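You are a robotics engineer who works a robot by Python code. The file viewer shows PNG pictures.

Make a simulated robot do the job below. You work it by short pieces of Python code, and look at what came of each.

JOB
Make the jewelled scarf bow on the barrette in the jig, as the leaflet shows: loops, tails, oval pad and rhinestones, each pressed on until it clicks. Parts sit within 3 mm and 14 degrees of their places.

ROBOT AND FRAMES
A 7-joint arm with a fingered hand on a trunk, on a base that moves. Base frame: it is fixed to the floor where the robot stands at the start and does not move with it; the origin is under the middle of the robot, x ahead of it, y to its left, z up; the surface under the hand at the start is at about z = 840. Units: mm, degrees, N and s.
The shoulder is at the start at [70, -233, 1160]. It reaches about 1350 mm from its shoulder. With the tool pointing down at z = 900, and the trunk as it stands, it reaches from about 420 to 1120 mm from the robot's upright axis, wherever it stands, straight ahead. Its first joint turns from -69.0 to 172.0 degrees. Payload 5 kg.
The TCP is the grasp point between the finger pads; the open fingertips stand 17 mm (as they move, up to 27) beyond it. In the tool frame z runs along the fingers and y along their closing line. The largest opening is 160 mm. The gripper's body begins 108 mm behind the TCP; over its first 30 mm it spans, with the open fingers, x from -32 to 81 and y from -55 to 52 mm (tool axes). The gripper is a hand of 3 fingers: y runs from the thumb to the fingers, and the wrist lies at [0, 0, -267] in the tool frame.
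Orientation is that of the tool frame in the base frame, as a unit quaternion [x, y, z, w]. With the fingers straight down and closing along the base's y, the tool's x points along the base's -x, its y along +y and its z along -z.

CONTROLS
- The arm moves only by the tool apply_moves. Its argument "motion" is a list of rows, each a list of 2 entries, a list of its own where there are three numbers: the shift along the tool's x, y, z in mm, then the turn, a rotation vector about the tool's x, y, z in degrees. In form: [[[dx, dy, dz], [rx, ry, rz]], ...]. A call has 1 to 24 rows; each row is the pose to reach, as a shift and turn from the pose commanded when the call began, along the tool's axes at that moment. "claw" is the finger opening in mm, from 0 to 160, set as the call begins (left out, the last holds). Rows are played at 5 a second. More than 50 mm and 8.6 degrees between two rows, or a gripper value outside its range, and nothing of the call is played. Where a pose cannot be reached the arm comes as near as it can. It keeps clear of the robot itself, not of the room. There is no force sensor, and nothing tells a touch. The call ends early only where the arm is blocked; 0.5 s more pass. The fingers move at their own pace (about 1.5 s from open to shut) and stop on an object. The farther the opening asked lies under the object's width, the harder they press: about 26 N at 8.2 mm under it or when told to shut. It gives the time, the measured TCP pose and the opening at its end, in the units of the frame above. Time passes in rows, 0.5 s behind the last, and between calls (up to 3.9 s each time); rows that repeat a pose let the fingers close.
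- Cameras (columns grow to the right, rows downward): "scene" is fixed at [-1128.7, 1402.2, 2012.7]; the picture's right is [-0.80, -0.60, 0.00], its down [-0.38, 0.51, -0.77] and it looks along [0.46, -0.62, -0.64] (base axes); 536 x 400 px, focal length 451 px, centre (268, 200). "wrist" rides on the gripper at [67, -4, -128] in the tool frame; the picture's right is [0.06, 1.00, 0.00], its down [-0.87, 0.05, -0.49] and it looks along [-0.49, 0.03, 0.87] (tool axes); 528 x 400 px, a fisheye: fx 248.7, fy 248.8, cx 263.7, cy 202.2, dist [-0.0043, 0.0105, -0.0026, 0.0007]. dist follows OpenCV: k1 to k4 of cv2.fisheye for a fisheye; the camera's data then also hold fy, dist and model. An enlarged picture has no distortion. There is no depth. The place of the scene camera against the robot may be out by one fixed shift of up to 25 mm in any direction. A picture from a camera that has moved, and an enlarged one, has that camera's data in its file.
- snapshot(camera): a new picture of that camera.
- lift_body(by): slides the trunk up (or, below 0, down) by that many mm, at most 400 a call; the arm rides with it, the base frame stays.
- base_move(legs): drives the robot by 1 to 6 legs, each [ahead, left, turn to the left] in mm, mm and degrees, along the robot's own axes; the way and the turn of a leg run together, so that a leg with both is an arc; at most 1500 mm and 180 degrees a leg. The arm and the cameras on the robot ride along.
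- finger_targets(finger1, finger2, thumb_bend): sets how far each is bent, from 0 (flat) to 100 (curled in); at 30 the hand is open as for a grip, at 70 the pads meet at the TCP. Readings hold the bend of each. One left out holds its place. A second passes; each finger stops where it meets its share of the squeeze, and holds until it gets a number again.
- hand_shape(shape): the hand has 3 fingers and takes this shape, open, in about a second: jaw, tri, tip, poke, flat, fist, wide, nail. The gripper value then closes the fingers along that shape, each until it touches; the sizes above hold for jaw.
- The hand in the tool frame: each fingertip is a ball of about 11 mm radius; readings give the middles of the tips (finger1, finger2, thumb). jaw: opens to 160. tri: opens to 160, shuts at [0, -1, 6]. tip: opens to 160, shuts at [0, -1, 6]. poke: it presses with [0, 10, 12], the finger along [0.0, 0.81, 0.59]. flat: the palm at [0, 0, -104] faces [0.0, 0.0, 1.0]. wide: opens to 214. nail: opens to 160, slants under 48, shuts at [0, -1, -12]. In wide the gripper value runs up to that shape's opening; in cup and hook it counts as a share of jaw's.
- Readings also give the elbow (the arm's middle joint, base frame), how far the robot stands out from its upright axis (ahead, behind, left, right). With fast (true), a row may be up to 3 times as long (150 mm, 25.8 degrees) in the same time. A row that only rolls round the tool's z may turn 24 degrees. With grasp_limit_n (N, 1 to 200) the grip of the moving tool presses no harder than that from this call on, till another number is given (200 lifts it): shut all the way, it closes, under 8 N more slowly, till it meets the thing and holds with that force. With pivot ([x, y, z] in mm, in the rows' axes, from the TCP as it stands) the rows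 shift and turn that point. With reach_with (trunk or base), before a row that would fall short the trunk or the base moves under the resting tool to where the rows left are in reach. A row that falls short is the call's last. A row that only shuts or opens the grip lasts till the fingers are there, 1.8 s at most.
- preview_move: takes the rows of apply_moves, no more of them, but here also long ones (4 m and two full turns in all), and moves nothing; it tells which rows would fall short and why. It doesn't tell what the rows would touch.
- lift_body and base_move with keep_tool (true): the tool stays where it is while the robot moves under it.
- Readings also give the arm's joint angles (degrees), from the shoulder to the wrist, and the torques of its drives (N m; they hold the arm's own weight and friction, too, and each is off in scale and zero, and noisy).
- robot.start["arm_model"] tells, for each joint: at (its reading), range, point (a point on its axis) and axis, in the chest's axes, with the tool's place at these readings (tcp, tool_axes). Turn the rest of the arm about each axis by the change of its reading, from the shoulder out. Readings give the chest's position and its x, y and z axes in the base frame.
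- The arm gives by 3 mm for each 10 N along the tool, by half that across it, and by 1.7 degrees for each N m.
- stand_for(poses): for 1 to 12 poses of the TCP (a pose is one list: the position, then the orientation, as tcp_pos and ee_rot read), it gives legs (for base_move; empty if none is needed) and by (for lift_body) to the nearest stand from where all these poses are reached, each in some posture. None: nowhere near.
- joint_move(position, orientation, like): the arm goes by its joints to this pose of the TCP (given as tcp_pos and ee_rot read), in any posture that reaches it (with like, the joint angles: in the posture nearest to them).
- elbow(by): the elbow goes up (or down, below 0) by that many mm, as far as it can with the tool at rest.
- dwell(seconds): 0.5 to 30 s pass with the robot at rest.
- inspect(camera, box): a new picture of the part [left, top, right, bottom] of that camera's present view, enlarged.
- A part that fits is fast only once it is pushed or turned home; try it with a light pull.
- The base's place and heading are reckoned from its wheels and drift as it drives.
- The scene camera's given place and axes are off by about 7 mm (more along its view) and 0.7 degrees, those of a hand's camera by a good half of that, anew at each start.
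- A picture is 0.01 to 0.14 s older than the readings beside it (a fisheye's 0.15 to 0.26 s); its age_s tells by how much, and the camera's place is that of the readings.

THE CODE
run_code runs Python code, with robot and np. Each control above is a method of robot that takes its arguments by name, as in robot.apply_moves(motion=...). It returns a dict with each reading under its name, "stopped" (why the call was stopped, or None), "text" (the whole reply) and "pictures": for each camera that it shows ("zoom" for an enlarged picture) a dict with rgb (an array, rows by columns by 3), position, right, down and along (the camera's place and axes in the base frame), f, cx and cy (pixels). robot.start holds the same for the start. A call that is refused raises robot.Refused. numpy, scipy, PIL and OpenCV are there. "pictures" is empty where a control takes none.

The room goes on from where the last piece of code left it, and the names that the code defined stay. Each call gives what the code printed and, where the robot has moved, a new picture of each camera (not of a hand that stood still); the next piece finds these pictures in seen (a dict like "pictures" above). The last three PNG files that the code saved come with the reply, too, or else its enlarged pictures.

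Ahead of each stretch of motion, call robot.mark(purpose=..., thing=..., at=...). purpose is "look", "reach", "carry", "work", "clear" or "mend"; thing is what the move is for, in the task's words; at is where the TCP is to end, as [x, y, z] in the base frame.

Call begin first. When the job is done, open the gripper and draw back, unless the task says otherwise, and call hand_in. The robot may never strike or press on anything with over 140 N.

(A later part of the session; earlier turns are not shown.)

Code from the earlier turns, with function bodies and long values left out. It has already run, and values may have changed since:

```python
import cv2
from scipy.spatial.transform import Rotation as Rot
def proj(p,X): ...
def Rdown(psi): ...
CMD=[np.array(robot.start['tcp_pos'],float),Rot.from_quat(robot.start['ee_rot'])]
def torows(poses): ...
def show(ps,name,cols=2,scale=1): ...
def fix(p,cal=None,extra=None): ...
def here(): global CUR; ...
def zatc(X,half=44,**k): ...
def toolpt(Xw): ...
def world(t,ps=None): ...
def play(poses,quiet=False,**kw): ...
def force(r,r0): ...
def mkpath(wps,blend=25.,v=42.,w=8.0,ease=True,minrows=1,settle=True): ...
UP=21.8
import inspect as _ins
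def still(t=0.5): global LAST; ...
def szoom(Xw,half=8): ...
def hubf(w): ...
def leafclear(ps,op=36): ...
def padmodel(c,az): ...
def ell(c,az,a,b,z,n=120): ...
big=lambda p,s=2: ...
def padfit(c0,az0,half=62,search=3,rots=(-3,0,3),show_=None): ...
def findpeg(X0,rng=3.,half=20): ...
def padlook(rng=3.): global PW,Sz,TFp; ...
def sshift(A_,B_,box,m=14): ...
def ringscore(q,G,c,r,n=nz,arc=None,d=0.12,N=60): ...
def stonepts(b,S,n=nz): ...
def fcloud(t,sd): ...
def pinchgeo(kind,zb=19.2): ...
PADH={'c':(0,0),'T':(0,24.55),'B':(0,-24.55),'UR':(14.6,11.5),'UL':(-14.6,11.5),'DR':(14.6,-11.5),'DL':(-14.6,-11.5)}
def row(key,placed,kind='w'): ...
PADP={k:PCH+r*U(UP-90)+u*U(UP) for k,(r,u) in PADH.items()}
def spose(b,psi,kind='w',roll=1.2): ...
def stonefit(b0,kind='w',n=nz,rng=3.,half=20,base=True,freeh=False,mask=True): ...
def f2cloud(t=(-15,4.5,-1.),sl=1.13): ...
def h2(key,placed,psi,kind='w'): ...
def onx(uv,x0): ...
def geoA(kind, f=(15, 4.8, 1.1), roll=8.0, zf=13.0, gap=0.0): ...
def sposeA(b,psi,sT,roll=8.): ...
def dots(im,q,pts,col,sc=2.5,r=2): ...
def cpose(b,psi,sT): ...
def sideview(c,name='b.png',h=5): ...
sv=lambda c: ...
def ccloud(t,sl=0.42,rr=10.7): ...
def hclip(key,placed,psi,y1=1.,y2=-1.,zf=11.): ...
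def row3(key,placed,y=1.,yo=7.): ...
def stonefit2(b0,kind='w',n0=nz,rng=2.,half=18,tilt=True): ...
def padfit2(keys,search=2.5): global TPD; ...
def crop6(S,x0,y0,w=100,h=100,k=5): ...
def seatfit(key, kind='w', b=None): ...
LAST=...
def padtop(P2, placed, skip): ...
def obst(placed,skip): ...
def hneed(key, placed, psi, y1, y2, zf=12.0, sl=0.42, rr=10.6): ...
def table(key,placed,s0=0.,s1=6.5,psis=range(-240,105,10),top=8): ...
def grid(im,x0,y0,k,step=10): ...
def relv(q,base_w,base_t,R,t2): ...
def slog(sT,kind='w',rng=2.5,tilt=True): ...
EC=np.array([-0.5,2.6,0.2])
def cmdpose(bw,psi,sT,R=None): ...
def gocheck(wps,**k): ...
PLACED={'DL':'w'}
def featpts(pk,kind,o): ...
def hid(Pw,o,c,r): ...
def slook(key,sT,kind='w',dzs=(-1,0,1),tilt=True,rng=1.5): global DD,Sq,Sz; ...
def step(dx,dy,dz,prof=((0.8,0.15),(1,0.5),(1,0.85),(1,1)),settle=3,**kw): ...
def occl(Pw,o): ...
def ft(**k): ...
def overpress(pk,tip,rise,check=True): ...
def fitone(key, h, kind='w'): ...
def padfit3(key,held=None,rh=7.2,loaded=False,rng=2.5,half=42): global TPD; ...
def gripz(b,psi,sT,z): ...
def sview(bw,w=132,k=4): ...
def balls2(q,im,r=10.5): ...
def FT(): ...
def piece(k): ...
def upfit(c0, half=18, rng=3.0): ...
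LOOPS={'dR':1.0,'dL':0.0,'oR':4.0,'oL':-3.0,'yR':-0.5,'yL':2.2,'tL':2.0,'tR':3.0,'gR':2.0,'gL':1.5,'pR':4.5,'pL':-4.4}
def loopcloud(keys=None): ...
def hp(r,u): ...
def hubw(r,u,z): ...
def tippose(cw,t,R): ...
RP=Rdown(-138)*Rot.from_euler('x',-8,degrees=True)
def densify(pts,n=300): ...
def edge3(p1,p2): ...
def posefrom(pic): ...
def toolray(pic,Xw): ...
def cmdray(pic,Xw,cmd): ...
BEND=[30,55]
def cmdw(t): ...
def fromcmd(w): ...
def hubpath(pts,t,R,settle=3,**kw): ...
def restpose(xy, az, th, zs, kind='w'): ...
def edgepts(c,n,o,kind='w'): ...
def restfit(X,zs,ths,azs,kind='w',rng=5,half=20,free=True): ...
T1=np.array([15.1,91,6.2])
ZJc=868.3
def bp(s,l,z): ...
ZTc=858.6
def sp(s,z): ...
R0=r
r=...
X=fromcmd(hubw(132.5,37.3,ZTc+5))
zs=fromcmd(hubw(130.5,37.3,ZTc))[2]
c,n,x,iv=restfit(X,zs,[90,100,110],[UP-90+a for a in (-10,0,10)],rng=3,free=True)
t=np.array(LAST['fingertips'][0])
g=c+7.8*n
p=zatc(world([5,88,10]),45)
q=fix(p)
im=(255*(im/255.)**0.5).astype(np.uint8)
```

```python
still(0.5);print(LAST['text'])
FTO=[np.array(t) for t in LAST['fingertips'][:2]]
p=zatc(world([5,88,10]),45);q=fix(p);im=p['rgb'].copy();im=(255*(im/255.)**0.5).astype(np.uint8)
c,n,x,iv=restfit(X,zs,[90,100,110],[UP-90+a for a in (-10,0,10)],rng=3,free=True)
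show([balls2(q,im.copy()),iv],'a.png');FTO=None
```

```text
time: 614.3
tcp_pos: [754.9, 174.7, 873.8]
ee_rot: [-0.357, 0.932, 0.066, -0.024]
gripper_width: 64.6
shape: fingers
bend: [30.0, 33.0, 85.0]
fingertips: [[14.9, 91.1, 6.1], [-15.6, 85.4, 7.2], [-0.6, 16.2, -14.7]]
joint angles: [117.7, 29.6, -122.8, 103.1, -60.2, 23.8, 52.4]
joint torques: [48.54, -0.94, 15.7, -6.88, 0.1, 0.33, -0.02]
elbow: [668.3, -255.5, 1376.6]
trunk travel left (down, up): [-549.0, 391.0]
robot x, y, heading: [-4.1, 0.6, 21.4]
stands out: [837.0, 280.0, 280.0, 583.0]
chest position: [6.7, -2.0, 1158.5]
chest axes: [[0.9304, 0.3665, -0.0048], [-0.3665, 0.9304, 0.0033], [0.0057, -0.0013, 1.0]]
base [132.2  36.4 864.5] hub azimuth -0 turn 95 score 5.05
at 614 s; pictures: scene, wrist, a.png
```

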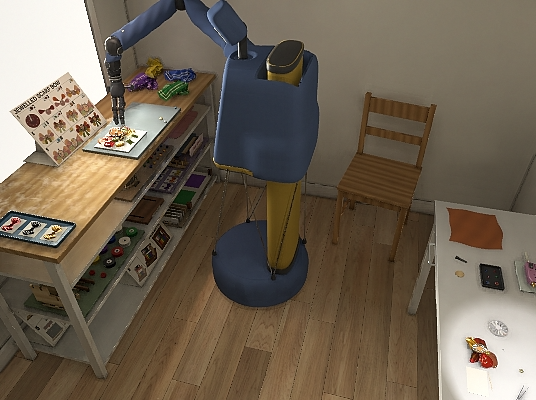

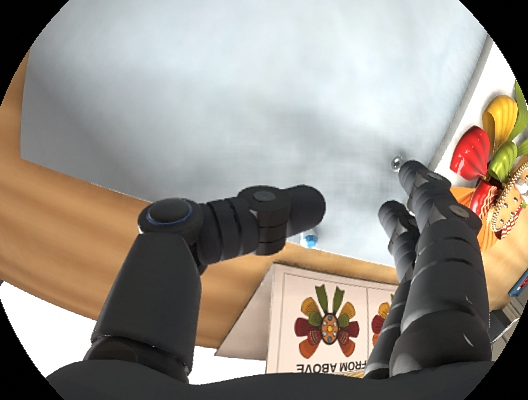

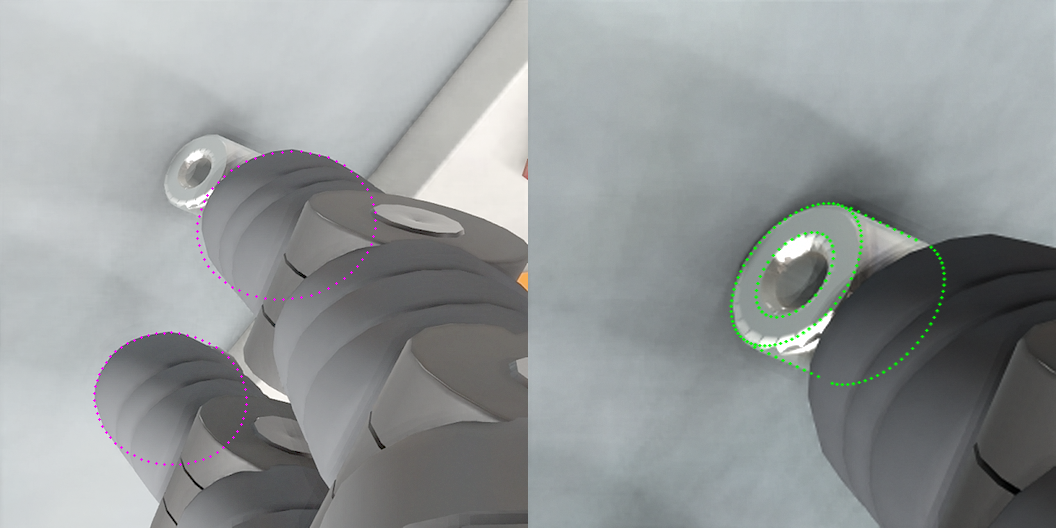

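```python
RQ=RP*Rot.from_rotvec([0,np.radians(-12),0])
T1=np.array([15.2,90.8,6.1])
for pt in [(108.3,36.5,11.0),(124,36.5,21)]:
    p,R=tippose(hubw(pt[0],pt[1],ZTc+pt[2]),T1,RQ)
    for nm,t in (('f1',T1),('f2@33',[-15,85,7.2]),('f2@38',[-15,75,8.8]),('thumb',[0,16,-14.7]),('thumb knuckle',[0,-20,-18]),('f1 knuckle',[15,103,-23])):
        print(nm,hubf(p+EC+R.apply(t))-[0,0,ZTc])
    print(leafclear(p,R) if True else '')
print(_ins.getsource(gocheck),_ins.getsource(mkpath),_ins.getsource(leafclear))
L=np.vstack([v for v in LOOPS.values()]) if isinstance(LOOPS,dict) else LOOPS
print(type(LOOPS),np.shape(L))
```

```text
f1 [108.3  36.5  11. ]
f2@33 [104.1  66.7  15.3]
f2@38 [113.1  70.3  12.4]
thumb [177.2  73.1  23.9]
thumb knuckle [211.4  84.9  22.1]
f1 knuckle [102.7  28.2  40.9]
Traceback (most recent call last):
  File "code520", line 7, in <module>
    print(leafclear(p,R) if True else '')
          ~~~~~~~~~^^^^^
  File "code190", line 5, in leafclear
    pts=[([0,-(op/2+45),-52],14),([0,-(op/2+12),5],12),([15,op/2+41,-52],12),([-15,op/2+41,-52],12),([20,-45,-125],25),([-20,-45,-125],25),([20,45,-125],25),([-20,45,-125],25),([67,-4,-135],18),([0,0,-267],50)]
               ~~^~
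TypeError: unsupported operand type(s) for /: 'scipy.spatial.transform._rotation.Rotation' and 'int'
at 614 s; pictures: none, as the robot has not moved
```

```python
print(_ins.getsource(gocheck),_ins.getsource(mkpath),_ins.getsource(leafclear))
print(type(LOOPS), LOOPS.keys() if isinstance(LOOPS,dict) else np.shape(LOOPS))
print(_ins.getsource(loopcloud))
```

```text
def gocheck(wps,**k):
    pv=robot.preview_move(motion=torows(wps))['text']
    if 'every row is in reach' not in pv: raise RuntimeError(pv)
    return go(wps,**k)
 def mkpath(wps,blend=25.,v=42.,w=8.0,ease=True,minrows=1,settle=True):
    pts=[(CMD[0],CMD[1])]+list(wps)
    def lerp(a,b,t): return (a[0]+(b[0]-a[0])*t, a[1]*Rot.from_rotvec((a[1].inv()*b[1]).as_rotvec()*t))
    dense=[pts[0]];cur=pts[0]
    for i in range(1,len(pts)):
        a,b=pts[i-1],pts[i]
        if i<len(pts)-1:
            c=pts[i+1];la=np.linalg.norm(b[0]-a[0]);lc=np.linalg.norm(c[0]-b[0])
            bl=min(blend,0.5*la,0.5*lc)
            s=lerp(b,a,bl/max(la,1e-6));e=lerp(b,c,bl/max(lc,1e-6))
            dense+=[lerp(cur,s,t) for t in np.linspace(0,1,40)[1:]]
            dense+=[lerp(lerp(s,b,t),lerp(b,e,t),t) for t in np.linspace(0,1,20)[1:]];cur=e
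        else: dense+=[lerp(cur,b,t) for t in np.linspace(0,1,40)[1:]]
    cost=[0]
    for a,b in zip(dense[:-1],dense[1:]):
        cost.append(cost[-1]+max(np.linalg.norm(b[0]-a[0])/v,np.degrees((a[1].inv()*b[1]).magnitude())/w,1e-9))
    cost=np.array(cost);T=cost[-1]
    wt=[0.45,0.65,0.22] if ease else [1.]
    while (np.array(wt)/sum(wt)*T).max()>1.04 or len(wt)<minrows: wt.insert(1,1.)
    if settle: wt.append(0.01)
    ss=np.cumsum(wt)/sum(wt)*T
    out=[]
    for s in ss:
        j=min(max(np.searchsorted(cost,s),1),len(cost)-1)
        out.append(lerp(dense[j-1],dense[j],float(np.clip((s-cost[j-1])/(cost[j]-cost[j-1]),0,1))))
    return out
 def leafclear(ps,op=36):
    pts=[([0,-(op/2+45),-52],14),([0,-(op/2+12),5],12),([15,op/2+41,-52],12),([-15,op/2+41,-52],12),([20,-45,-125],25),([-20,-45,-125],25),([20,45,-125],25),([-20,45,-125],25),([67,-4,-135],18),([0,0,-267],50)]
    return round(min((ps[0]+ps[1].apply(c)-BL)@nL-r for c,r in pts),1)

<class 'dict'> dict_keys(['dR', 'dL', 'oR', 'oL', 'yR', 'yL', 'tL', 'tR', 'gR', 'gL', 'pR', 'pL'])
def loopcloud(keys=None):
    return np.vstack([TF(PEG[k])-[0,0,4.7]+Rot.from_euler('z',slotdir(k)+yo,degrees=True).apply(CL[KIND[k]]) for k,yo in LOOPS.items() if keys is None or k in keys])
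at 614 s; pictures: none, as the robot has not moved
```

```python
LC=loopcloud();H=np.array([hubf(w) for w in LC[::3]])
for u0 in range(0,80,10):
    m=(H[:,1]>=u0)&(H[:,1]<u0+10)&(H[:,0]>0)
    if m.any():i=np.argmax(H[m,0]);print(u0,H[m][i]-[0,0,ZTc])
p,R=tippose(hubw(108.3,36.5,ZTc+11),T1,RQ);print('leaf',leafclear((p,R),160))
wp=[tippose(hubw(125,36.8,ZTc+26),T1,RP),tippose(hubw(111,36.6,ZTc+27),T1,RQ),tippose(hubw(107.6,36.5,ZTc+22),T1,RQ),tippose(hubw(107.4,36.5,ZTc+13.5),T1,RQ)]
print(robot.preview_move(motion=torows(wp))['text'])
```

```text
0 [93.5  0.2 17.4]
10 [91.1 10.4 17. ]
20 [68.2 29.8 10.8]
30 [79.2 38.3 16.3]
40 [78.9 40.8 16.5]
50 [76.3 50.9 17.1]
60 [69.9 60.4 17.3]
leaf 28.4
every row is in reach
fingertips at the last pose, as now bent (base frame): [[675.0, 251.0, 872.0], [701.0, 265.0, 876.0], [735.0, 200.0, 885.0]]
at 614 s; pictures: scene, wrist
```

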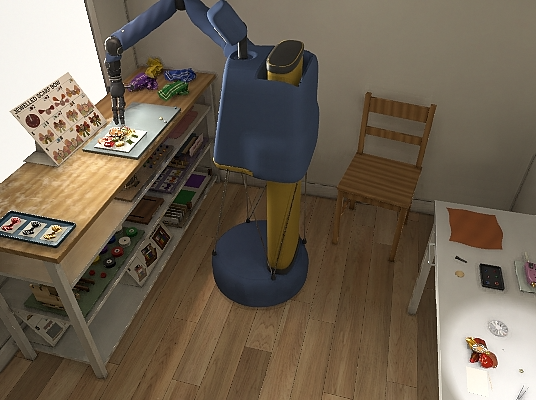

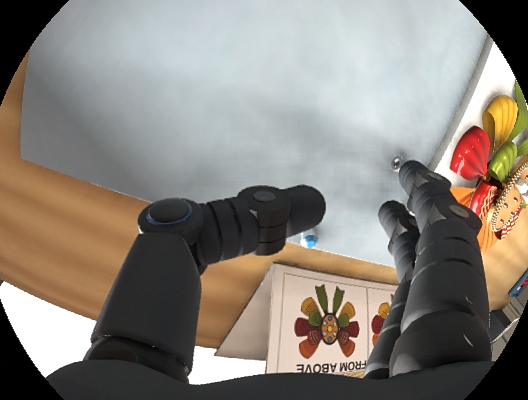

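```python
robot.mark(purpose='mend',thing='dropped white rhinestone: fingertip behind its top',at=list(map(float,wp[-1][0])))
ft(finger2=37)
RM=RP*Rot.from_rotvec([0,np.radians(-6),0])
rows=[tippose(hubw(126,36.8,ZTc+25.5),T1,RP),tippose(hubw(118,36.7,ZTc+27),T1,RM),tippose(hubw(110,36.6,ZTc+25),T1,RQ),tippose(hubw(107.4,36.5,ZTc+19),T1,RQ),tippose(hubw(107.2,36.5,ZTc+13.5),T1,RQ),tippose(hubw(107.2,36.5,ZTc+11.6),T1,RQ),tippose(hubw(107.2,36.5,ZTc+11.5),T1,RQ),tippose(hubw(107.2,36.5,ZTc+11.49),T1,RQ)]
r=play(rows)
X=fromcmd(hubw(131.5,36.5,ZTc+6));zs=fromcmd(hubw(131.5,36.5,ZTc))[2]
c,n,x,iv=restfit(X,zs,[90],[UP-90+a for a in (-10,0,10)],rng=3,free=False)
FTO=[np.array(t) for t in LAST['fingertips'][:2]]
p=zatc(world([5,82,10]),45);q=fix(p);im=p['rgb'].copy();im=(255*(im/255.)**0.6).astype(np.uint8)
show([balls2(q,im.copy()),iv],'a.png');FTO=None
t=np.array(LAST['fingertips'][0]);print('ball',hubf(cmdw(t))-[0,0,ZTc])
```

```text
t 615.1 tcp [754.9 174.7 873.8] psi -138.1 err [-1.1  3.3  0.5] rot err [-0.05 -0.15  0.07] w 64.6 stop None
  tips [[14.9, 91.1, 6.1], [-14.8, 77.2, 6.8], [-0.6, 16.2, -14.7]] bend [30.0, 37.0, 85.0]
  q [117.7, 29.6, -122.8, 103.1, -60.2, 23.8, 52.4] tq [48.98, -2.12, 14.57, -7.54, -0.03, 0.33, 0.05]
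t 616.8 tcp [747.3 189.9 868.3] psi -139.9 err [0.8 1.  2. ] rot err [-0.68 -0.08  0.15] w 65.0 stop None
  tips [[15.0, 92.1, 6.1], [-14.8, 77.2, 6.8], [-0.6, 16.2, -14.7]] bend [29.0, 37.0, 85.0]
  q [116.9, 33.9, -120.9, 111.2, -53.9, 9.9, 57.6] tq [42.06, -3.83, 15.5, -3.01, 0.44, 0.22, 0.08]
base [134.9  34.4 864.6] hub azimuth 1 turn 90 score 5.41
ball [105.9  36.2  11.7]
at 617 s; pictures: scene, wrist, a.png
```

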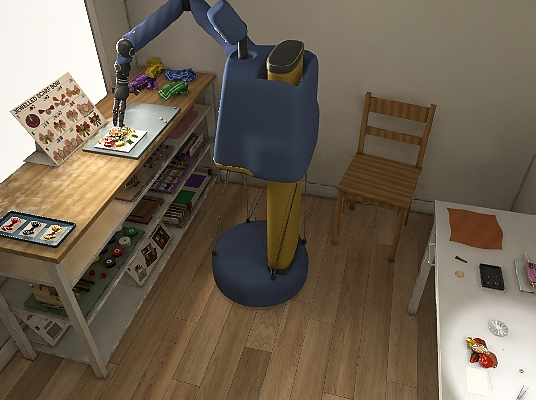

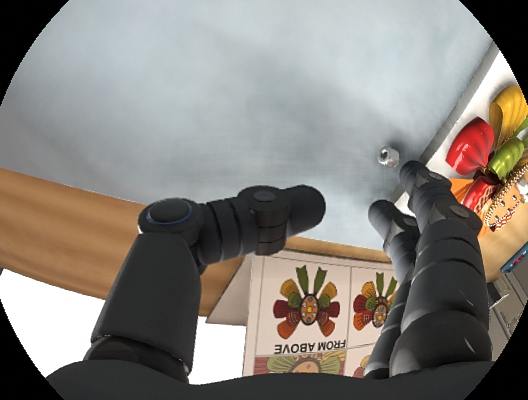

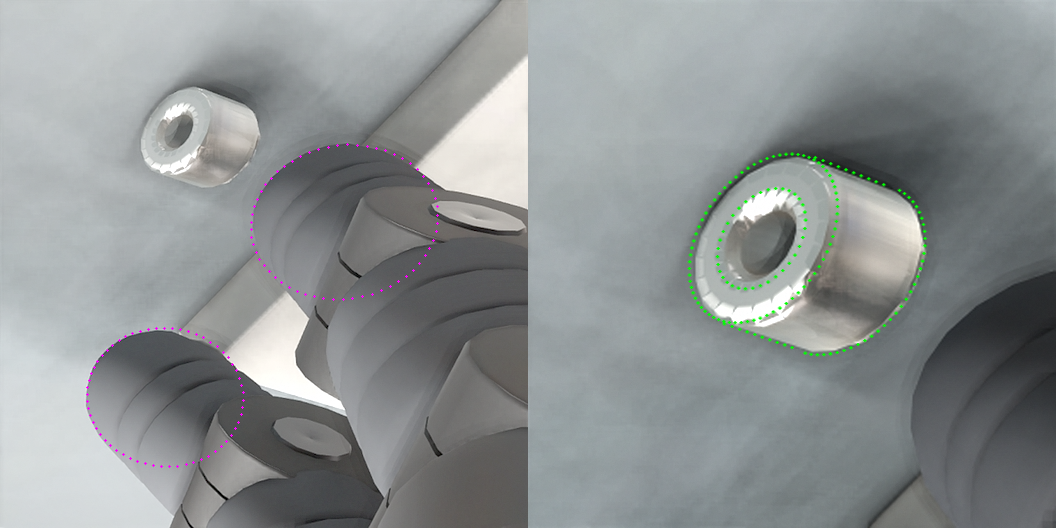

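```python
X=hubw(131.5,36.5,ZTc+6)
for zz in (ZTc,ZTc-1.3):
    c,n,x,iv=restfit(X,zz,[90],[UP-90+a for a in (-10,0,10)],rng=3,free=False);print('pose-based base',hubf(c),'ball',hubf(world(t))-[0,0,ZTc], 'f2',hubf(world(LAST['fingertips'][1]))-[0,0,ZTc])
p=zatc(hubw(108,45,ZTc+6),45);q=fix(p);im=p['rgb'].copy();im=(255*(im/255.)**0.6).astype(np.uint8)
for rr,zz,col in ((95,ZJc,(255,0,0)),(95,ZTc,(0,0,255))):
    for u,v in proj(q,np.array([hubw(rr,u_,zz) for u_ in np.arange(0,71,1.)])):cv2.circle(im,(int(u),int(v)),1,col,-1)
show([im,iv],'a.png')
```

```text
base [131.5  35.3 861.5] hub azimuth 1 turn 90 score 6.08
pose-based base [131.   35.8 864.6] ball [105.5  36.7  15. ] f2 [109.9  69.6  18.2]
base [130.4  35.7 860.2] hub azimuth 3 turn 90 score 6.23
pose-based base [129.9  36.2 863.3] ball [105.5  36.7  15. ] f2 [109.9  69.6  18.2]
at 617 s; pictures: a.png
```

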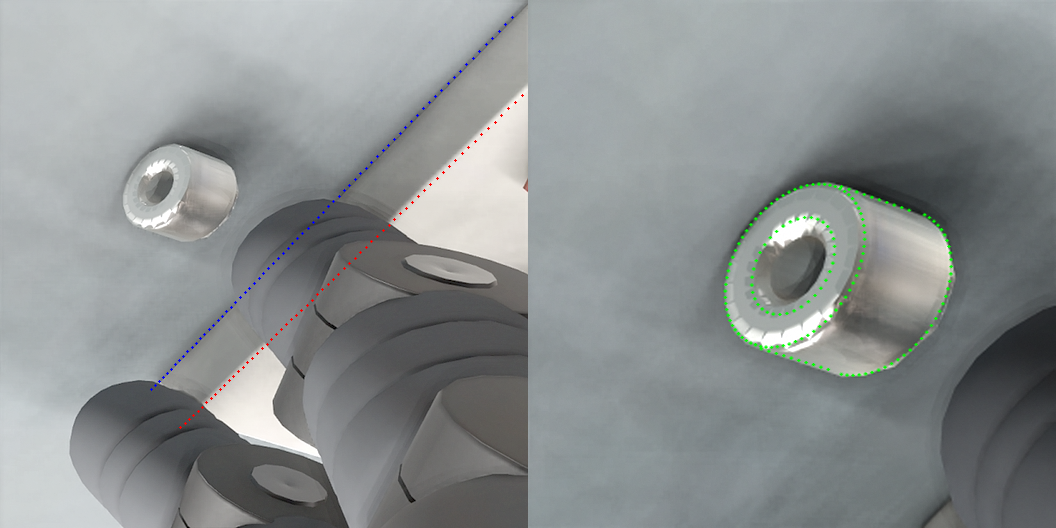

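```python
robot.mark(purpose='mend',thing='dropped white rhinestone: tip it onto its base',at=list(map(float,tippose(hubw(124,36.1,ZTc+19.5),T1,RQ)[0])))
pts=[(108.6,35.8,11.5),(110.0,35.7,11.9),(112.0,35.7,13.5),(114.0,35.8,15.1),(116,35.8,16.1),(118,35.9,17.1),(120,36.0,17.9),(122,36.0,18.6),(124,36.1,19.5)]
r=hubpath([(a,b,ZTc+z) for a,b,z in pts],T1,RQ,settle=1)
p=zatc(hubw(132,36,ZTc+6),30);im=p['rgb'].copy();im=(255*(im/255.)**0.7).astype(np.uint8)
show([im],'a.png');print('ball',hubf(world(LAST['fingertips'][0]))-[0,0,ZTc])
```

```text
t 618.9 tcp [754.3 176.  874.2] psi -139.5 err [ 1.9  2.9 -0.1] rot err [ 0.01 -0.04 -0.18] w 64.9 stop None
  tips [[14.7, 91.9, 5.2], [-14.8, 77.2, 6.8], [-0.6, 16.2, -14.7]] bend [29.0, 37.0, 85.0]
  q [117.6, 35.2, -121.2, 111.6, -54.8, 10.1, 56.4] tq [46.31, -2.67, 16.58, -4.99, 0.39, -0.01, 0.11]
ball [123.9  36.8  18.5]
at 619 s; pictures: scene, wrist, a.png
```

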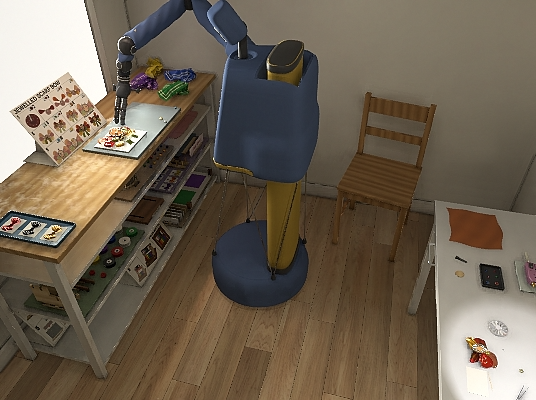

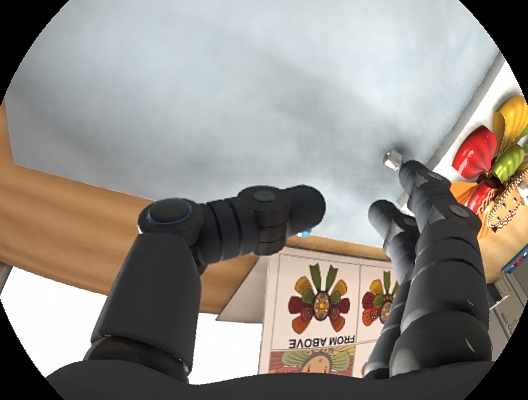

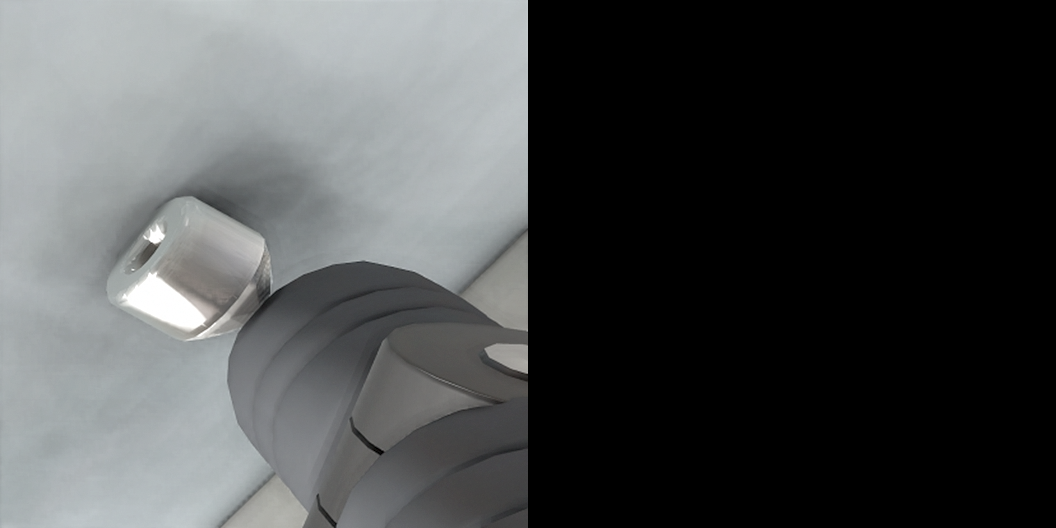

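```python
here()
X=hubw(138,36,ZTc+6)
c,n,x,iv=restfit(X,ZTc-0.6,[100,110,120,130],[UP-90+a for a in (-15,0,15)],rng=5,free=True);print('pose-based base',hubf(c),'ball',hubf(world(LAST['fingertips'][0]))-[0,0,ZTc])
FTO=[np.array(t) for t in LAST['fingertips'][:2]]
p=zatc(hubw(130,36,ZTc+8),30);q=fix(p);im=p['rgb'].copy();im=(255*(im/255.)**0.6).astype(np.uint8)
show([balls2(q,im.copy()),iv],'a.png');FTO=None
```

```text
base [141.5  35.7 865.4] hub azimuth 2 turn 119 score 4.97
pose-based base [142.4  36.5 863.2] ball [123.9  36.8  18.5]
at 619 s; pictures: a.png
```

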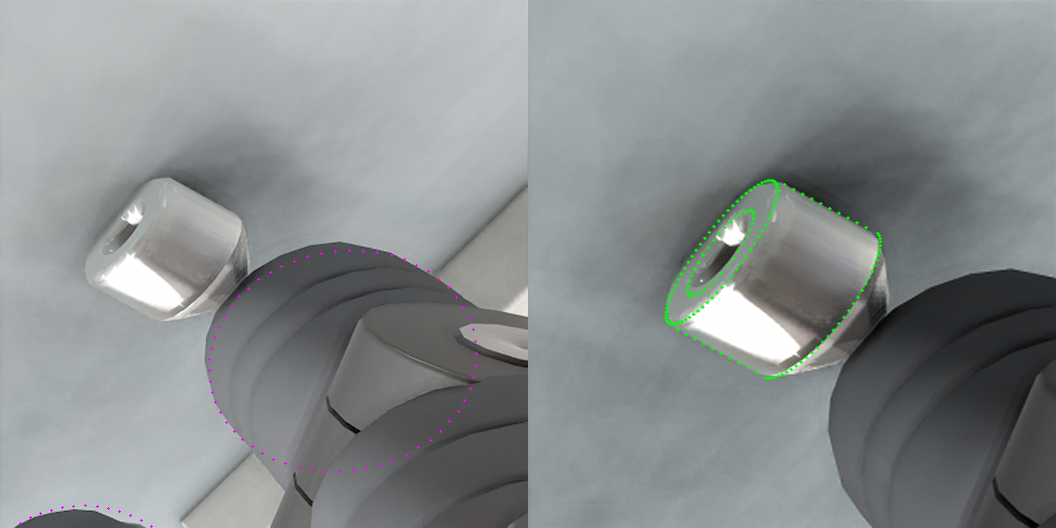

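```python
pts=[(125.5,36.1,20.3),(127.0,36.2,21.0),(128.5,36.2,21.6),(130,36.3,22.2)]
r=hubpath([(a,b,ZTc+z) for a,b,z in pts],T1,RQ,settle=2)
p=zatc(hubw(142,36,ZTc+6),30);im=p['rgb'].copy();im=(255*(im/255.)**0.7).astype(np.uint8)
show([im],'a.png');print('ball',hubf(world(LAST['fingertips'][0]))-[0,0,ZTc])
```

```text
t 620.3 tcp [754.6 170.2 876.4] psi -139.5 err [-0.2  2.6 -0.6] rot err [ 0.01 -0.04 -0.18] w 64.9 stop None
  tips [[14.7, 91.9, 5.2], [-14.8, 77.2, 6.8], [-0.6, 16.2, -14.7]] bend [29.0, 37.0, 85.0]
  q [117.9, 35.8, -121.2, 111.8, -55.1, 10.3, 56.0] tq [44.79, -2.85, 16.93, -5.79, 0.45, 0.14, 0.21]
ball [129.8  36.9  22.4]
at 620 s; pictures: scene, wrist, a.png
```

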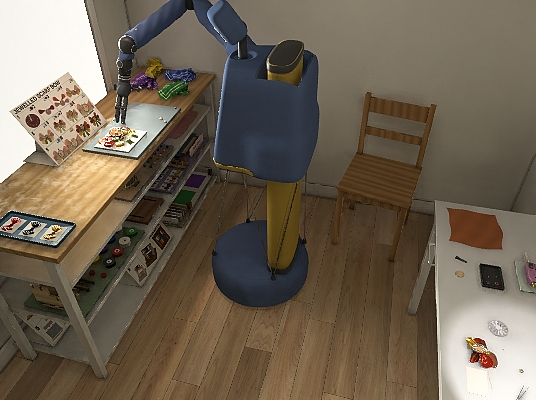

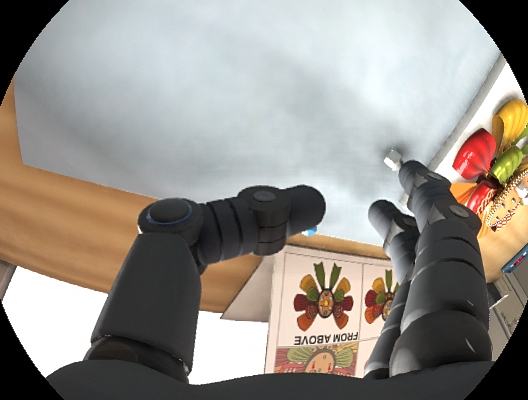

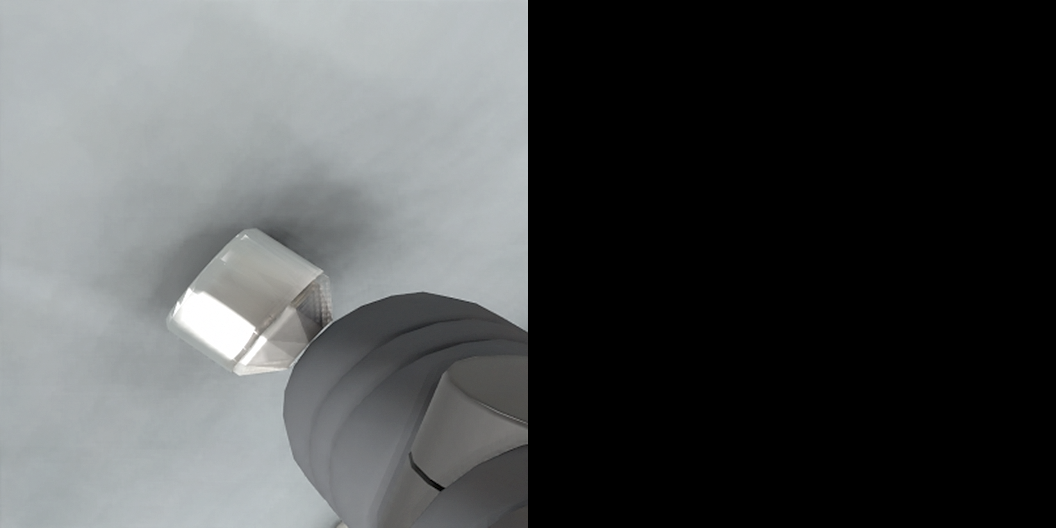

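```python
here()
X=hubw(146,36,ZTc+5)
c,n,x,iv=restfit(X,ZTc-0.6,[120,130,140],[UP-90+a for a in (-15,0,15)],rng=5,free=True);print('pose-based base',hubf(c),'ball',hubf(world(LAST['fingertips'][0]))-[0,0,ZTc])
FTO=[np.array(t) for t in LAST['fingertips'][:2]]
p=zatc(hubw(136,36,ZTc+8),30);q=fix(p);im=p['rgb'].copy();im=(255*(im/255.)**0.6).astype(np.uint8)
show([balls2(q,im.copy()),iv],'a.png');FTO=None
```

```text
base [139.3  37.6 861.6] hub azimuth 10 turn 153 score 4.76
pose-based base [140.1  38.2 860.7] ball [129.8  36.9  22.4]
at 620 s; pictures: a.png
```

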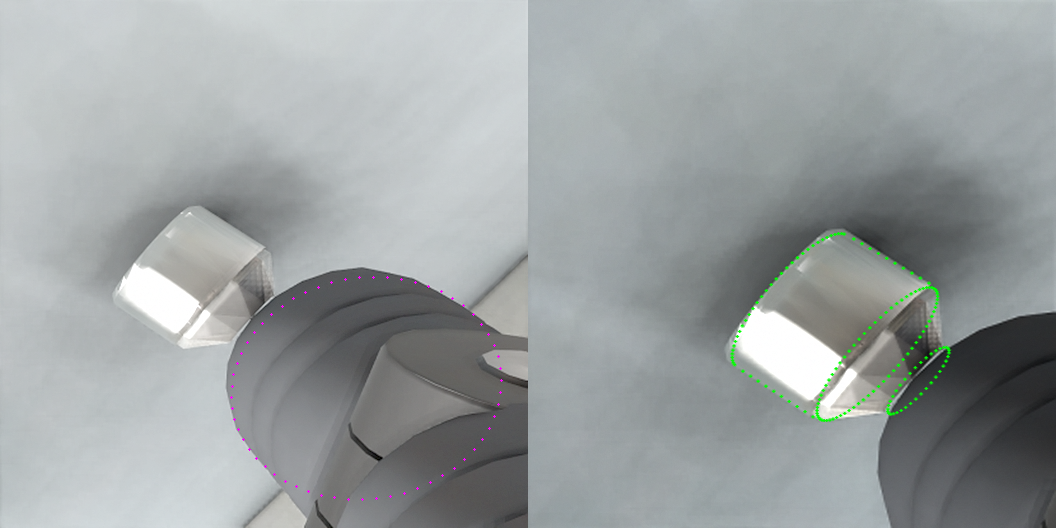

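```python
still(0.5)
p=zatc(hubw(142,36,ZTc+6),30);im=p['rgb'].copy();im=(255*(im/255.)**0.7).astype(np.uint8)
show([im],'a.png');print('ball',hubf(world(LAST['fingertips'][0]))-[0,0,ZTc])
```

```text
ball [129.8  36.9  22.4]
at 621 s; pictures: scene, wrist, a.png
```

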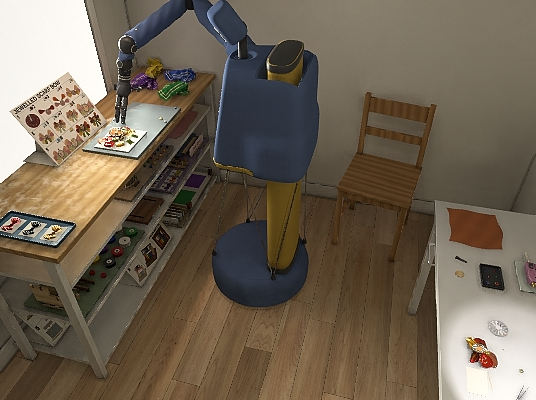

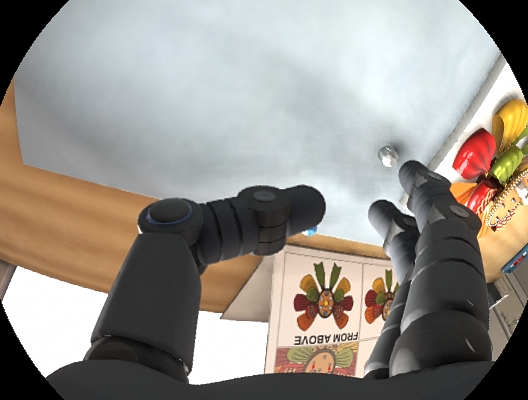

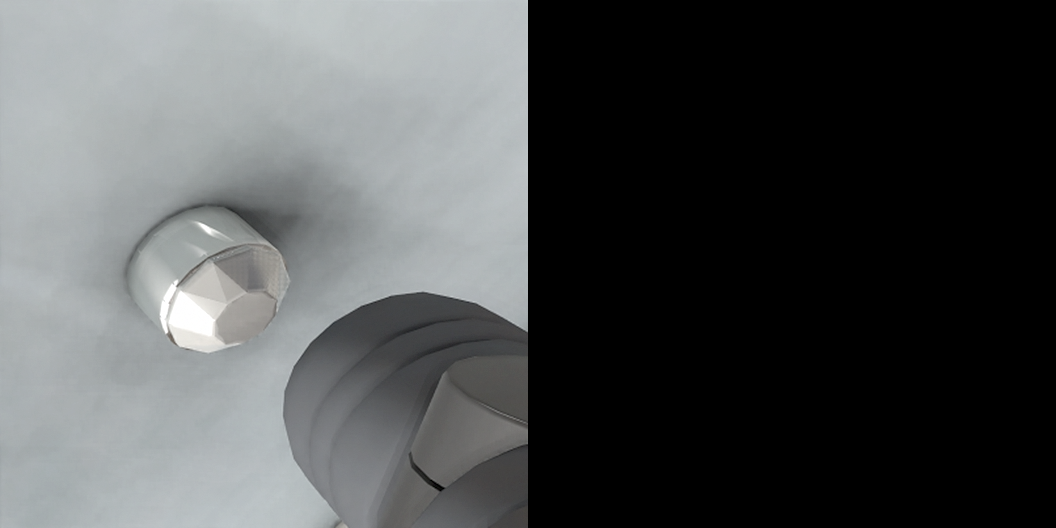

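```python
c,n,s,iv=stonefit2(hubw(145,37,ZTc-0.3),'w',rng=4,tilt=False);print(hubf(c),np.round(c,1),s);show([iv],'a.png');SW3=c.copy()
print(PLACED,{k:np.round(v,1) for k,v in PADH.items()})
for key,pl in (('UR',PLACED),('UL',PLACED),('UL',{**PLACED,'UR':'w'}),('UR',{**PLACED,'UL':'w'})):
    print(key,list(pl))
    for psi in range(-200,-40,10):
        print('  ',psi,[round(hneed(key,pl,psi,a,-a,zf=11.3),1) for a in (0,-5,5)],end=';')
    print()
for op in (80,100,120,138):
    print(op,[leafclear(cmdpose(PADP['UR'],ps,[0,op/2+11,17]),op) for ps in (-92,-110,-140)],leafclear(cmdpose(c,-140,[0,op/2+11,17]),op))
```

```text
[143.   37.7 858.3] [689.3 217.4 858.3] 6.206547831429376
{'DL': 'w', 'DR': 'w'} {'c': array([0, 0]), 'T': array([ 0. , 24.6]), 'B': array([  0. , -24.6]), 'UR': array([14.6, 11.5]), 'UL': array([-14.6,  11.5]), 'DR': array([ 14.6, -11.5]), 'DL': array([-14.6, -11.5])}
UR ['DL', 'DR']
   -200 [np.float64(2.2), np.float64(7.4), np.float64(2.5)];   -190 [np.float64(4.7), np.float64(9.1), np.float64(2.7)];   -180 [np.float64(7.3), np.float64(9.7), np.float64(2.3)];   -170 [np.float64(8.8), np.float64(9.6), np.float64(5.5)];   -160 [np.float64(9.3), np.float64(8.7), np.float64(8.1)];   -150 [np.float64(9.1), np.float64(8.5), np.float64(9.4)];   -140 [np.float64(9.0), np.float64(6.7), np.float64(9.7)];   -130 [np.float64(8.8), np.float64(2.5), np.float64(9.8)];   -120 [np.float64(4.3), np.float64(2.3), np.float64(10.3)];   -110 [np.float64(2.3), np.float64(1.2), np.float64(8.1)];   -100 [np.float64(1.9), -1.1, np.float64(3.8)];   -90 [np.float64(0.7), -1.1, np.float64(2.5)];   -80 [-1.1, np.float64(1.1), np.float64(2.0)];   -70 [-1.1, np.float64(2.7), np.float64(0.6)];   -60 [np.float64(0.3), np.float64(2.3), -1.1];   -50 [np.float64(2.3), np.float64(2.7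), -1.1];
UL ['DL', 'DR']
   -200 [np.float64(2.1), np.float64(7.4), np.float64(2.0)];   -190 [np.float64(4.7), np.float64(9.1), np.float64(2.5)];   -180 [np.float64(7.3), np.float64(9.7), np.float64(2.3)];   -170 [np.float64(8.8), np.float64(9.6), np.float64(5.5)];   -160 [np.float64(9.3), np.float64(8.7), np.float64(8.1)];   -150 [np.float64(9.1), np.float64(8.5), np.float64(9.4)];   -140 [np.float64(9.0), np.float64(6.7), np.float64(9.7)];   -130 [np.float64(8.8), np.float64(2.6), np.float64(9.8)];   -120 [np.float64(4.3), np.float64(2.7), np.float64(10.3)];   -110 [np.float64(2.5), np.float64(2.0), np.float64(8.1)];   -100 [np.float64(2.4), np.float64(2.0), np.float64(3.8)];   -90 [np.float64(1.7), -1.1, np.float64(2.7)];   -80 [np.float64(2.5), -1.1, np.float64(2.5)];   -70 [-1.1, np.float64(-0.2), np.float64(2.6)];   -60 [-1.1, np.float64(1.7), np.float64(2.1)];   -50 [np.float64(-0.0), np.float64(2.4), -1.1];
UL ['DL', 'DR', 'UR']
   -200 [np.float64(2.1), np.float64(7.4), np.float64(2.0)];   -190 [np.float64(4.7), np.float64(9.1), np.float64(2.5)];   -180 [np.float64(7.3), np.float64(9.7), np.float64(2.3)];   -170 [np.float64(8.8), np.float64(9.6), np.float64(5.5)];   -160 [np.float64(9.3), np.float64(8.7), np.float64(8.1)];   -150 [np.float64(9.1), np.float64(8.5), np.float64(9.4)];   -140 [np.float64(9.0), np.float64(6.7), np.float64(9.7)];   -130 [np.float64(8.8), np.float64(2.6), np.float64(9.8)];   -120 [np.float64(4.3), np.float64(2.7), np.float64(10.3)];   -110 [np.float64(2.5), np.float64(2.0), np.float64(8.1)];   -100 [np.float64(2.4), np.float64(3.1), np.float64(3.8)];   -90 [np.float64(1.7), np.float64(4.0), np.float64(2.7)];   -80 [np.float64(2.5), np.float64(3.9), np.float64(2.5)];   -70 [np.float64(3.2), np.float64(2.5), np.float64(2.6)];   -60 [np.float64(2.8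), np.float64(1.7), np.float64(3.5)];   -50 [np.float64(2.1), np.float64(2.4), np.float64(4.1)];
UR ['DL', 'DR', 'UL']
   -200 [np.float64(2.2), np.float64(7.4), np.float64(2.5)];   -190 [np.float64(4.7), np.float64(9.1), np.float64(2.7)];   -180 [np.float64(7.3), np.float64(9.7), np.float64(2.3)];   -170 [np.float64(8.8), np.float64(9.6), np.float64(5.5)];   -160 [np.float64(9.3), np.float64(8.7), np.float64(8.1)];   -150 [np.float64(9.1), np.float64(8.5), np.float64(9.4)];   -140 [np.float64(9.0), np.float64(6.7), np.float64(9.7)];   -130 [np.float64(8.8), np.float64(2.5), np.float64(9.8)];   -120 [np.float64(4.3), np.float64(2.3), np.float64(10.3)];   -110 [np.float64(2.3), np.float64(3.7), np.float64(8.1)];   -100 [np.float64(1.9), np.float64(5.9), np.float64(3.8)];   -90 [np.float64(2.6), np.float64(4.0), np.float64(2.5)];   -80 [np.float64(2.3), np.float64(3.9), np.float64(2.0)];   -70 [np.float64(3.2), np.float64(2.7), np.float64(1.5)];   -60 [np.float64(2.8), np.float64(2.3), np.float64(3.5)];   -50 [np.float64(2.3), np.float64(2.7), np.float64(4.1)];
80 [np.float64(69.6), np.float64(84.5), np.float64(122.7)] 76.6
100 [np.float64(53.9), np.float64(71.7), np.float64(117.3)] 71.3
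120 [np.float64(38.2), np.float64(58.9), np.float64(111.9)] 65.9
138 [np.float64(24.1), np.float64(47.4), np.float64(107.1)] 61.1
at 621 s; pictures: a.png
```

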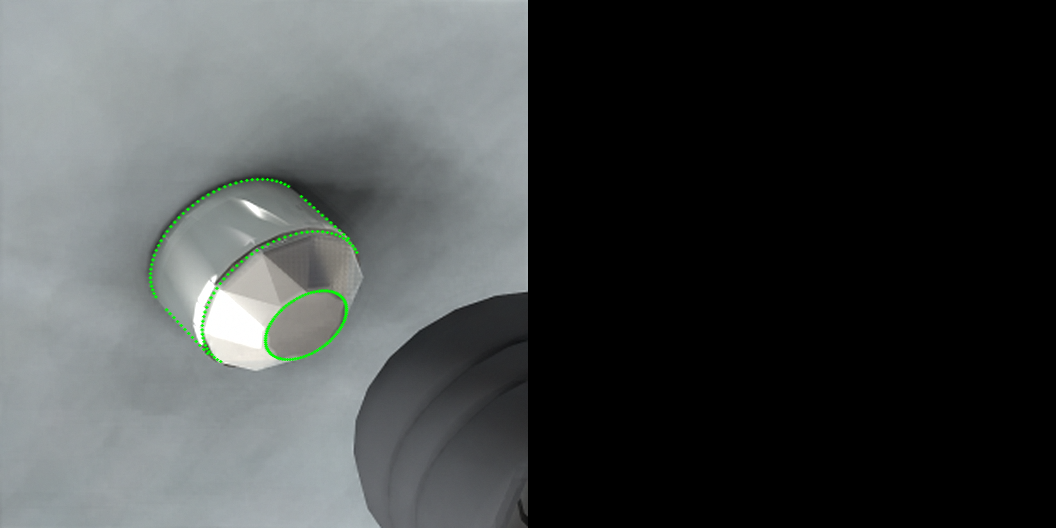

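```python
def RS(psi,pitch=1.5):return Rdown(psi)*Rot.from_rotvec([np.radians(pitch),0,0])
OP=120;YF=OP/2+11
hov=cmdpose(np.r_[SW3[:2],ZTc],-125,[0,YF,6+21.],R=RS(-125))
robot.mark(purpose='reach',thing='white rhinestone (third)',at=list(map(float,hov[0])))
Rm=RP*Rot.from_rotvec(np.radians([2,-5,-3]))
Rm2=RS(-133,-1.)
a=tippose(hubw(131,34,ZTc+33),T1,Rm);b=tippose(hubw(132,28,ZTc+42),T1,Rm2)
print(robot.preview_move(motion=torows([a,b,hov]))['text'])
r=play([a,b],quiet=True)
rows=mkpath([(hov[0]+[0,0,9],hov[1]),hov],minrows=6)
r=play(rows+[(hov[0]-[0,0,0.002],hov[1])],claw=OP,grasp_limit_n=200)
BEND[:]=[70-OP/4]*2
print(r['text'])
sT=toolpt(np.r_[SW3[:2],ZTc]);t,iv=slog(sT,tilt=False,rng=3)
p=zatc(world([0,YF,12]),40);q=fix(p);im=(255*(p['rgb']/255.)**0.6).astype(np.uint8);show([balls2(q,im),iv],'a.png')
```

```text
every row is in reach
fingertips at the last pose, as now bent (base frame): [[664.0, 217.0, 879.0], [693.0, 234.0, 878.0], [734.0, 187.0, 902.0]]
t 623.4 tcp [746.5 177.5 888.3] psi -125.2 err [-0.8  3.1  1.1] rot err [0.14 0.08 0.23] w 118.6 stop None
  tips [[15.2, 70.0, 7.0], [-14.8, 70.8, 5.7], [0.0, -71.1, 5.0]] bend [40.0, 40.0, 41.0]
  q [120.9, 24.1, -124.5, 105.1, -64.2, 20.4, 43.8] tq [47.3, -0.36, 15.65, -7.15, -0.28, 0.19, 0.03]
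time: 623.4
tcp_pos: [746.5, 177.5, 888.3]
ee_rot: [-0.46, 0.888, -0.013, 0.006]
gripper_width: 118.6
shape: tip
bend: [40.0, 40.0, 41.0]
fingertips: [[15.2, 70.0, 7.0], [-14.8, 70.8, 5.7], [0.0, -71.1, 5.0]]
joint angles: [120.9, 24.1, -124.5, 105.1, -64.2, 20.4, 43.8]
joint torques: [47.3, -0.36, 15.65, -7.15, -0.28, 0.19, 0.03]
elbow: [653.7, -212.1, 1414.6]
joints allow a turn about the tool's z of: [130.0, -220.0]
trunk travel left (down, up): [-549.0, 391.0]
robot x, y, heading: [-4.1, 0.6, 21.4]
stands out: [824.0, 280.0, 280.0, 532.0]
chest position: [6.9, -1.8, 1159.9]
chest axes: [[0.9304, 0.3665, -0.0047], [-0.3665, 0.9304, 0.003], [0.0055, -0.0011, 1.0]]
stone [ 0.4  71.68 26.15] tilt [ 0.1 -1.6] score 5.30
at 623 s; pictures: scene, wrist, a.png
```

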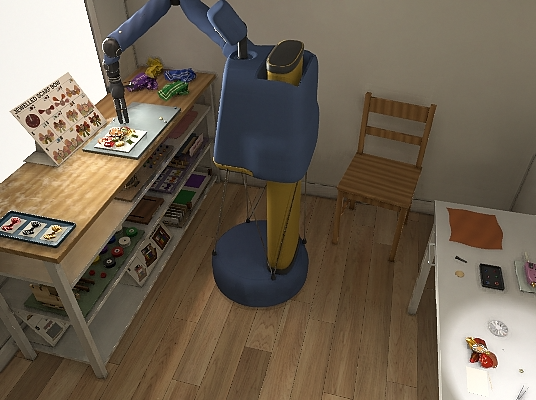

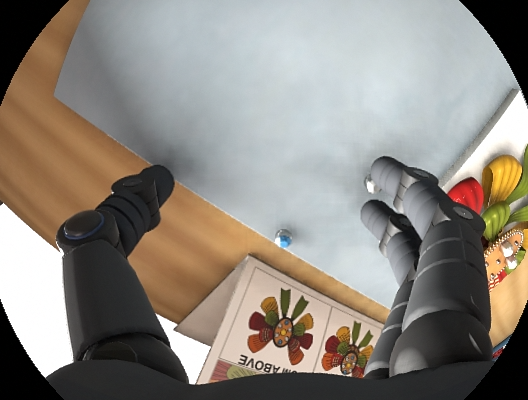

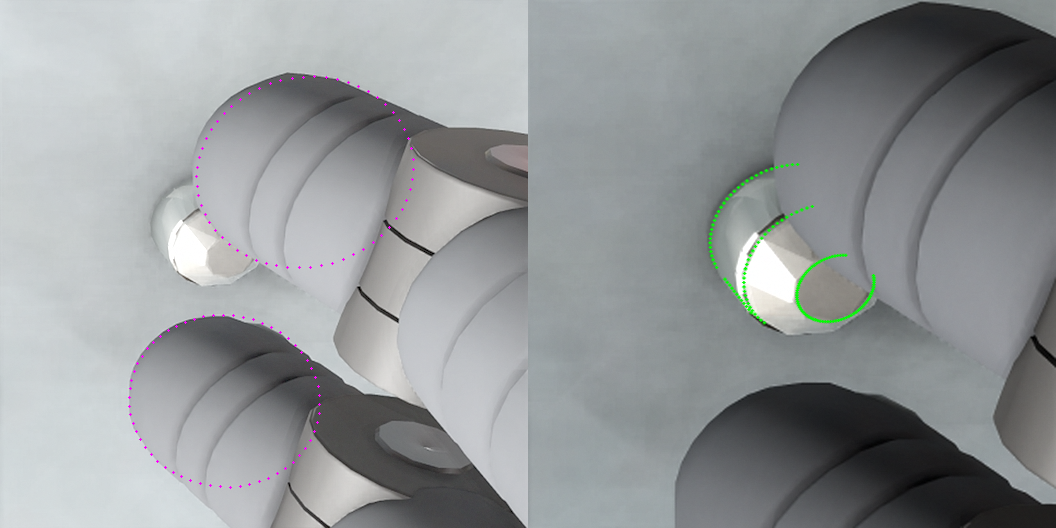

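```python
r=step(0.2,0.7,-6.5,prof=((0.8,0.4),(1,0.85),(1,1)),settle=2);R0=r
sT=CMD[1].inv().apply(np.r_[SW3[:2],ZTc]-CMD[0]-EC);print(sT);t,iv=slog(sT,tilt=False,rng=2)
p=zatc(world([0,YF,12]),30);q=fix(p);im=(255*(p['rgb']/255.)**0.6).astype(np.uint8);show([balls2(q,im),iv],'a.png')
```

```text
t 624.5 tcp [745.9 177.4 880.4] psi -125.2 err [-0.8  2.7 -0.3] rot err [0.14 0.08 0.23] w 118.6 stop None
  tips [[15.2, 70.0, 7.0], [-14.8, 70.8, 5.7], [0.0, -71.1, 5.0]] bend [40.0, 40.0, 41.0]
  q [121.0, 23.9, -125.3, 105.3, -63.3, 20.2, 44.2] tq [47.68, 0.14, 14.84, -5.73, -0.16, 0.15, 0.11]
[-0.2        70.12993265 20.51455331]
stone [5.000e-02 7.124e+01 2.048e+01] tilt [ 0.2 -1.6] score 5.72
at 625 s; pictures: scene, wrist, a.png
```

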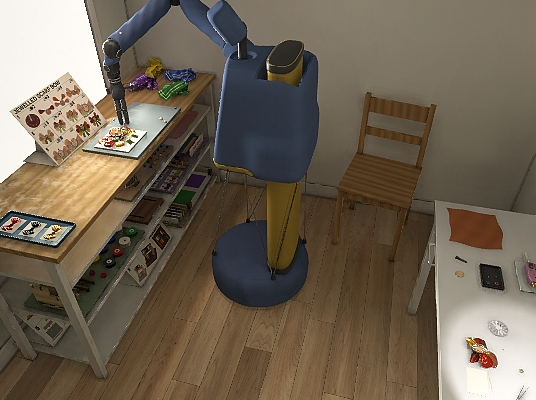

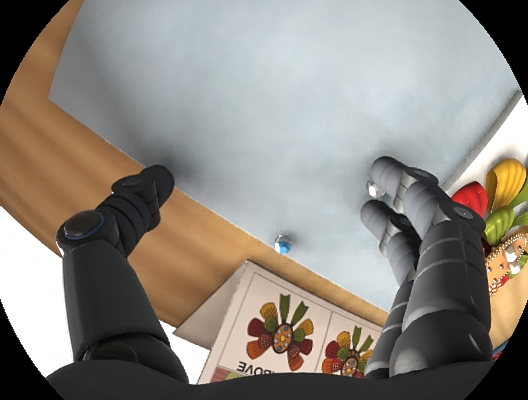

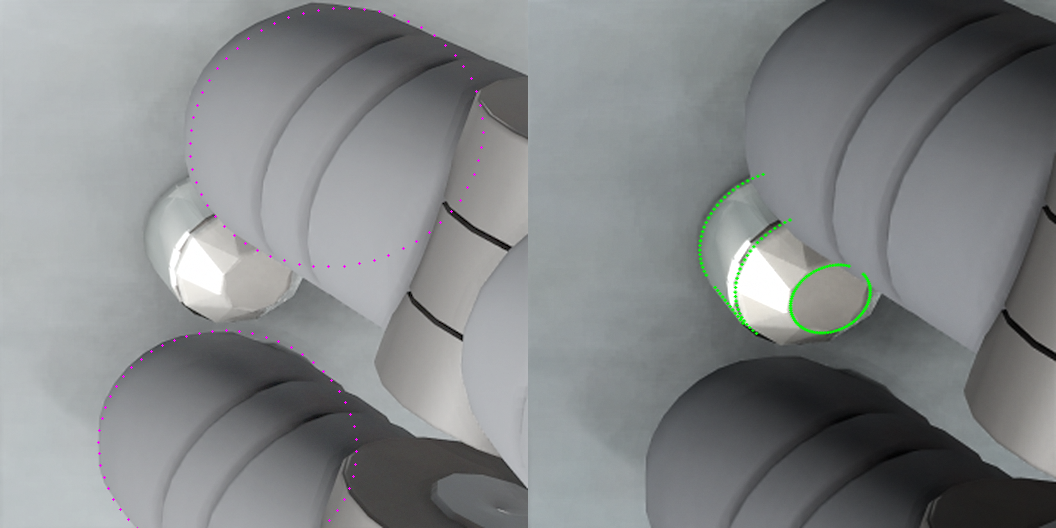

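```python
robot.mark(purpose='reach',thing='white rhinestone (third): clip between two fingers',at=list(map(float,CMD[0]-[0,0,5.3])))
r=step(0,0,-5.3,prof=((1,0.4),(1,0.75),(1,1)),settle=2);print(force(r,R0))
t,iv=slog([0,71,17],tilt=False,rng=2)
p=zatc(world([0,YF,12]),30);q=fix(p);im=(255*(p['rgb']/255.)**0.6).astype(np.uint8);show([balls2(q,im),iv],'a.png')
```

```text
t 625.6 tcp [746.7 178.7 877.9] psi -125.3 err [0.  4.  2.5] rot err [-0.53  0.12  0.33] w 118.3 stop None
  tips [[14.8, 71.7, 6.0], [-14.8, 70.8, 5.7], [0.0, -71.1, 5.0]] bend [40.0, 40.0, 41.0]
  q [120.6, 24.1, -125.2, 105.0, -63.1, 20.3, 43.9] tq [43.11, -0.96, 14.34, -5.39, -0.12, 0.23, -0.08]
[ 0.  -0.4  5.6]
stone [ 0.27 70.82 17.  ] tilt [ 0.2 -1.1] score 6.17
at 626 s; pictures: scene, wrist, a.png
```

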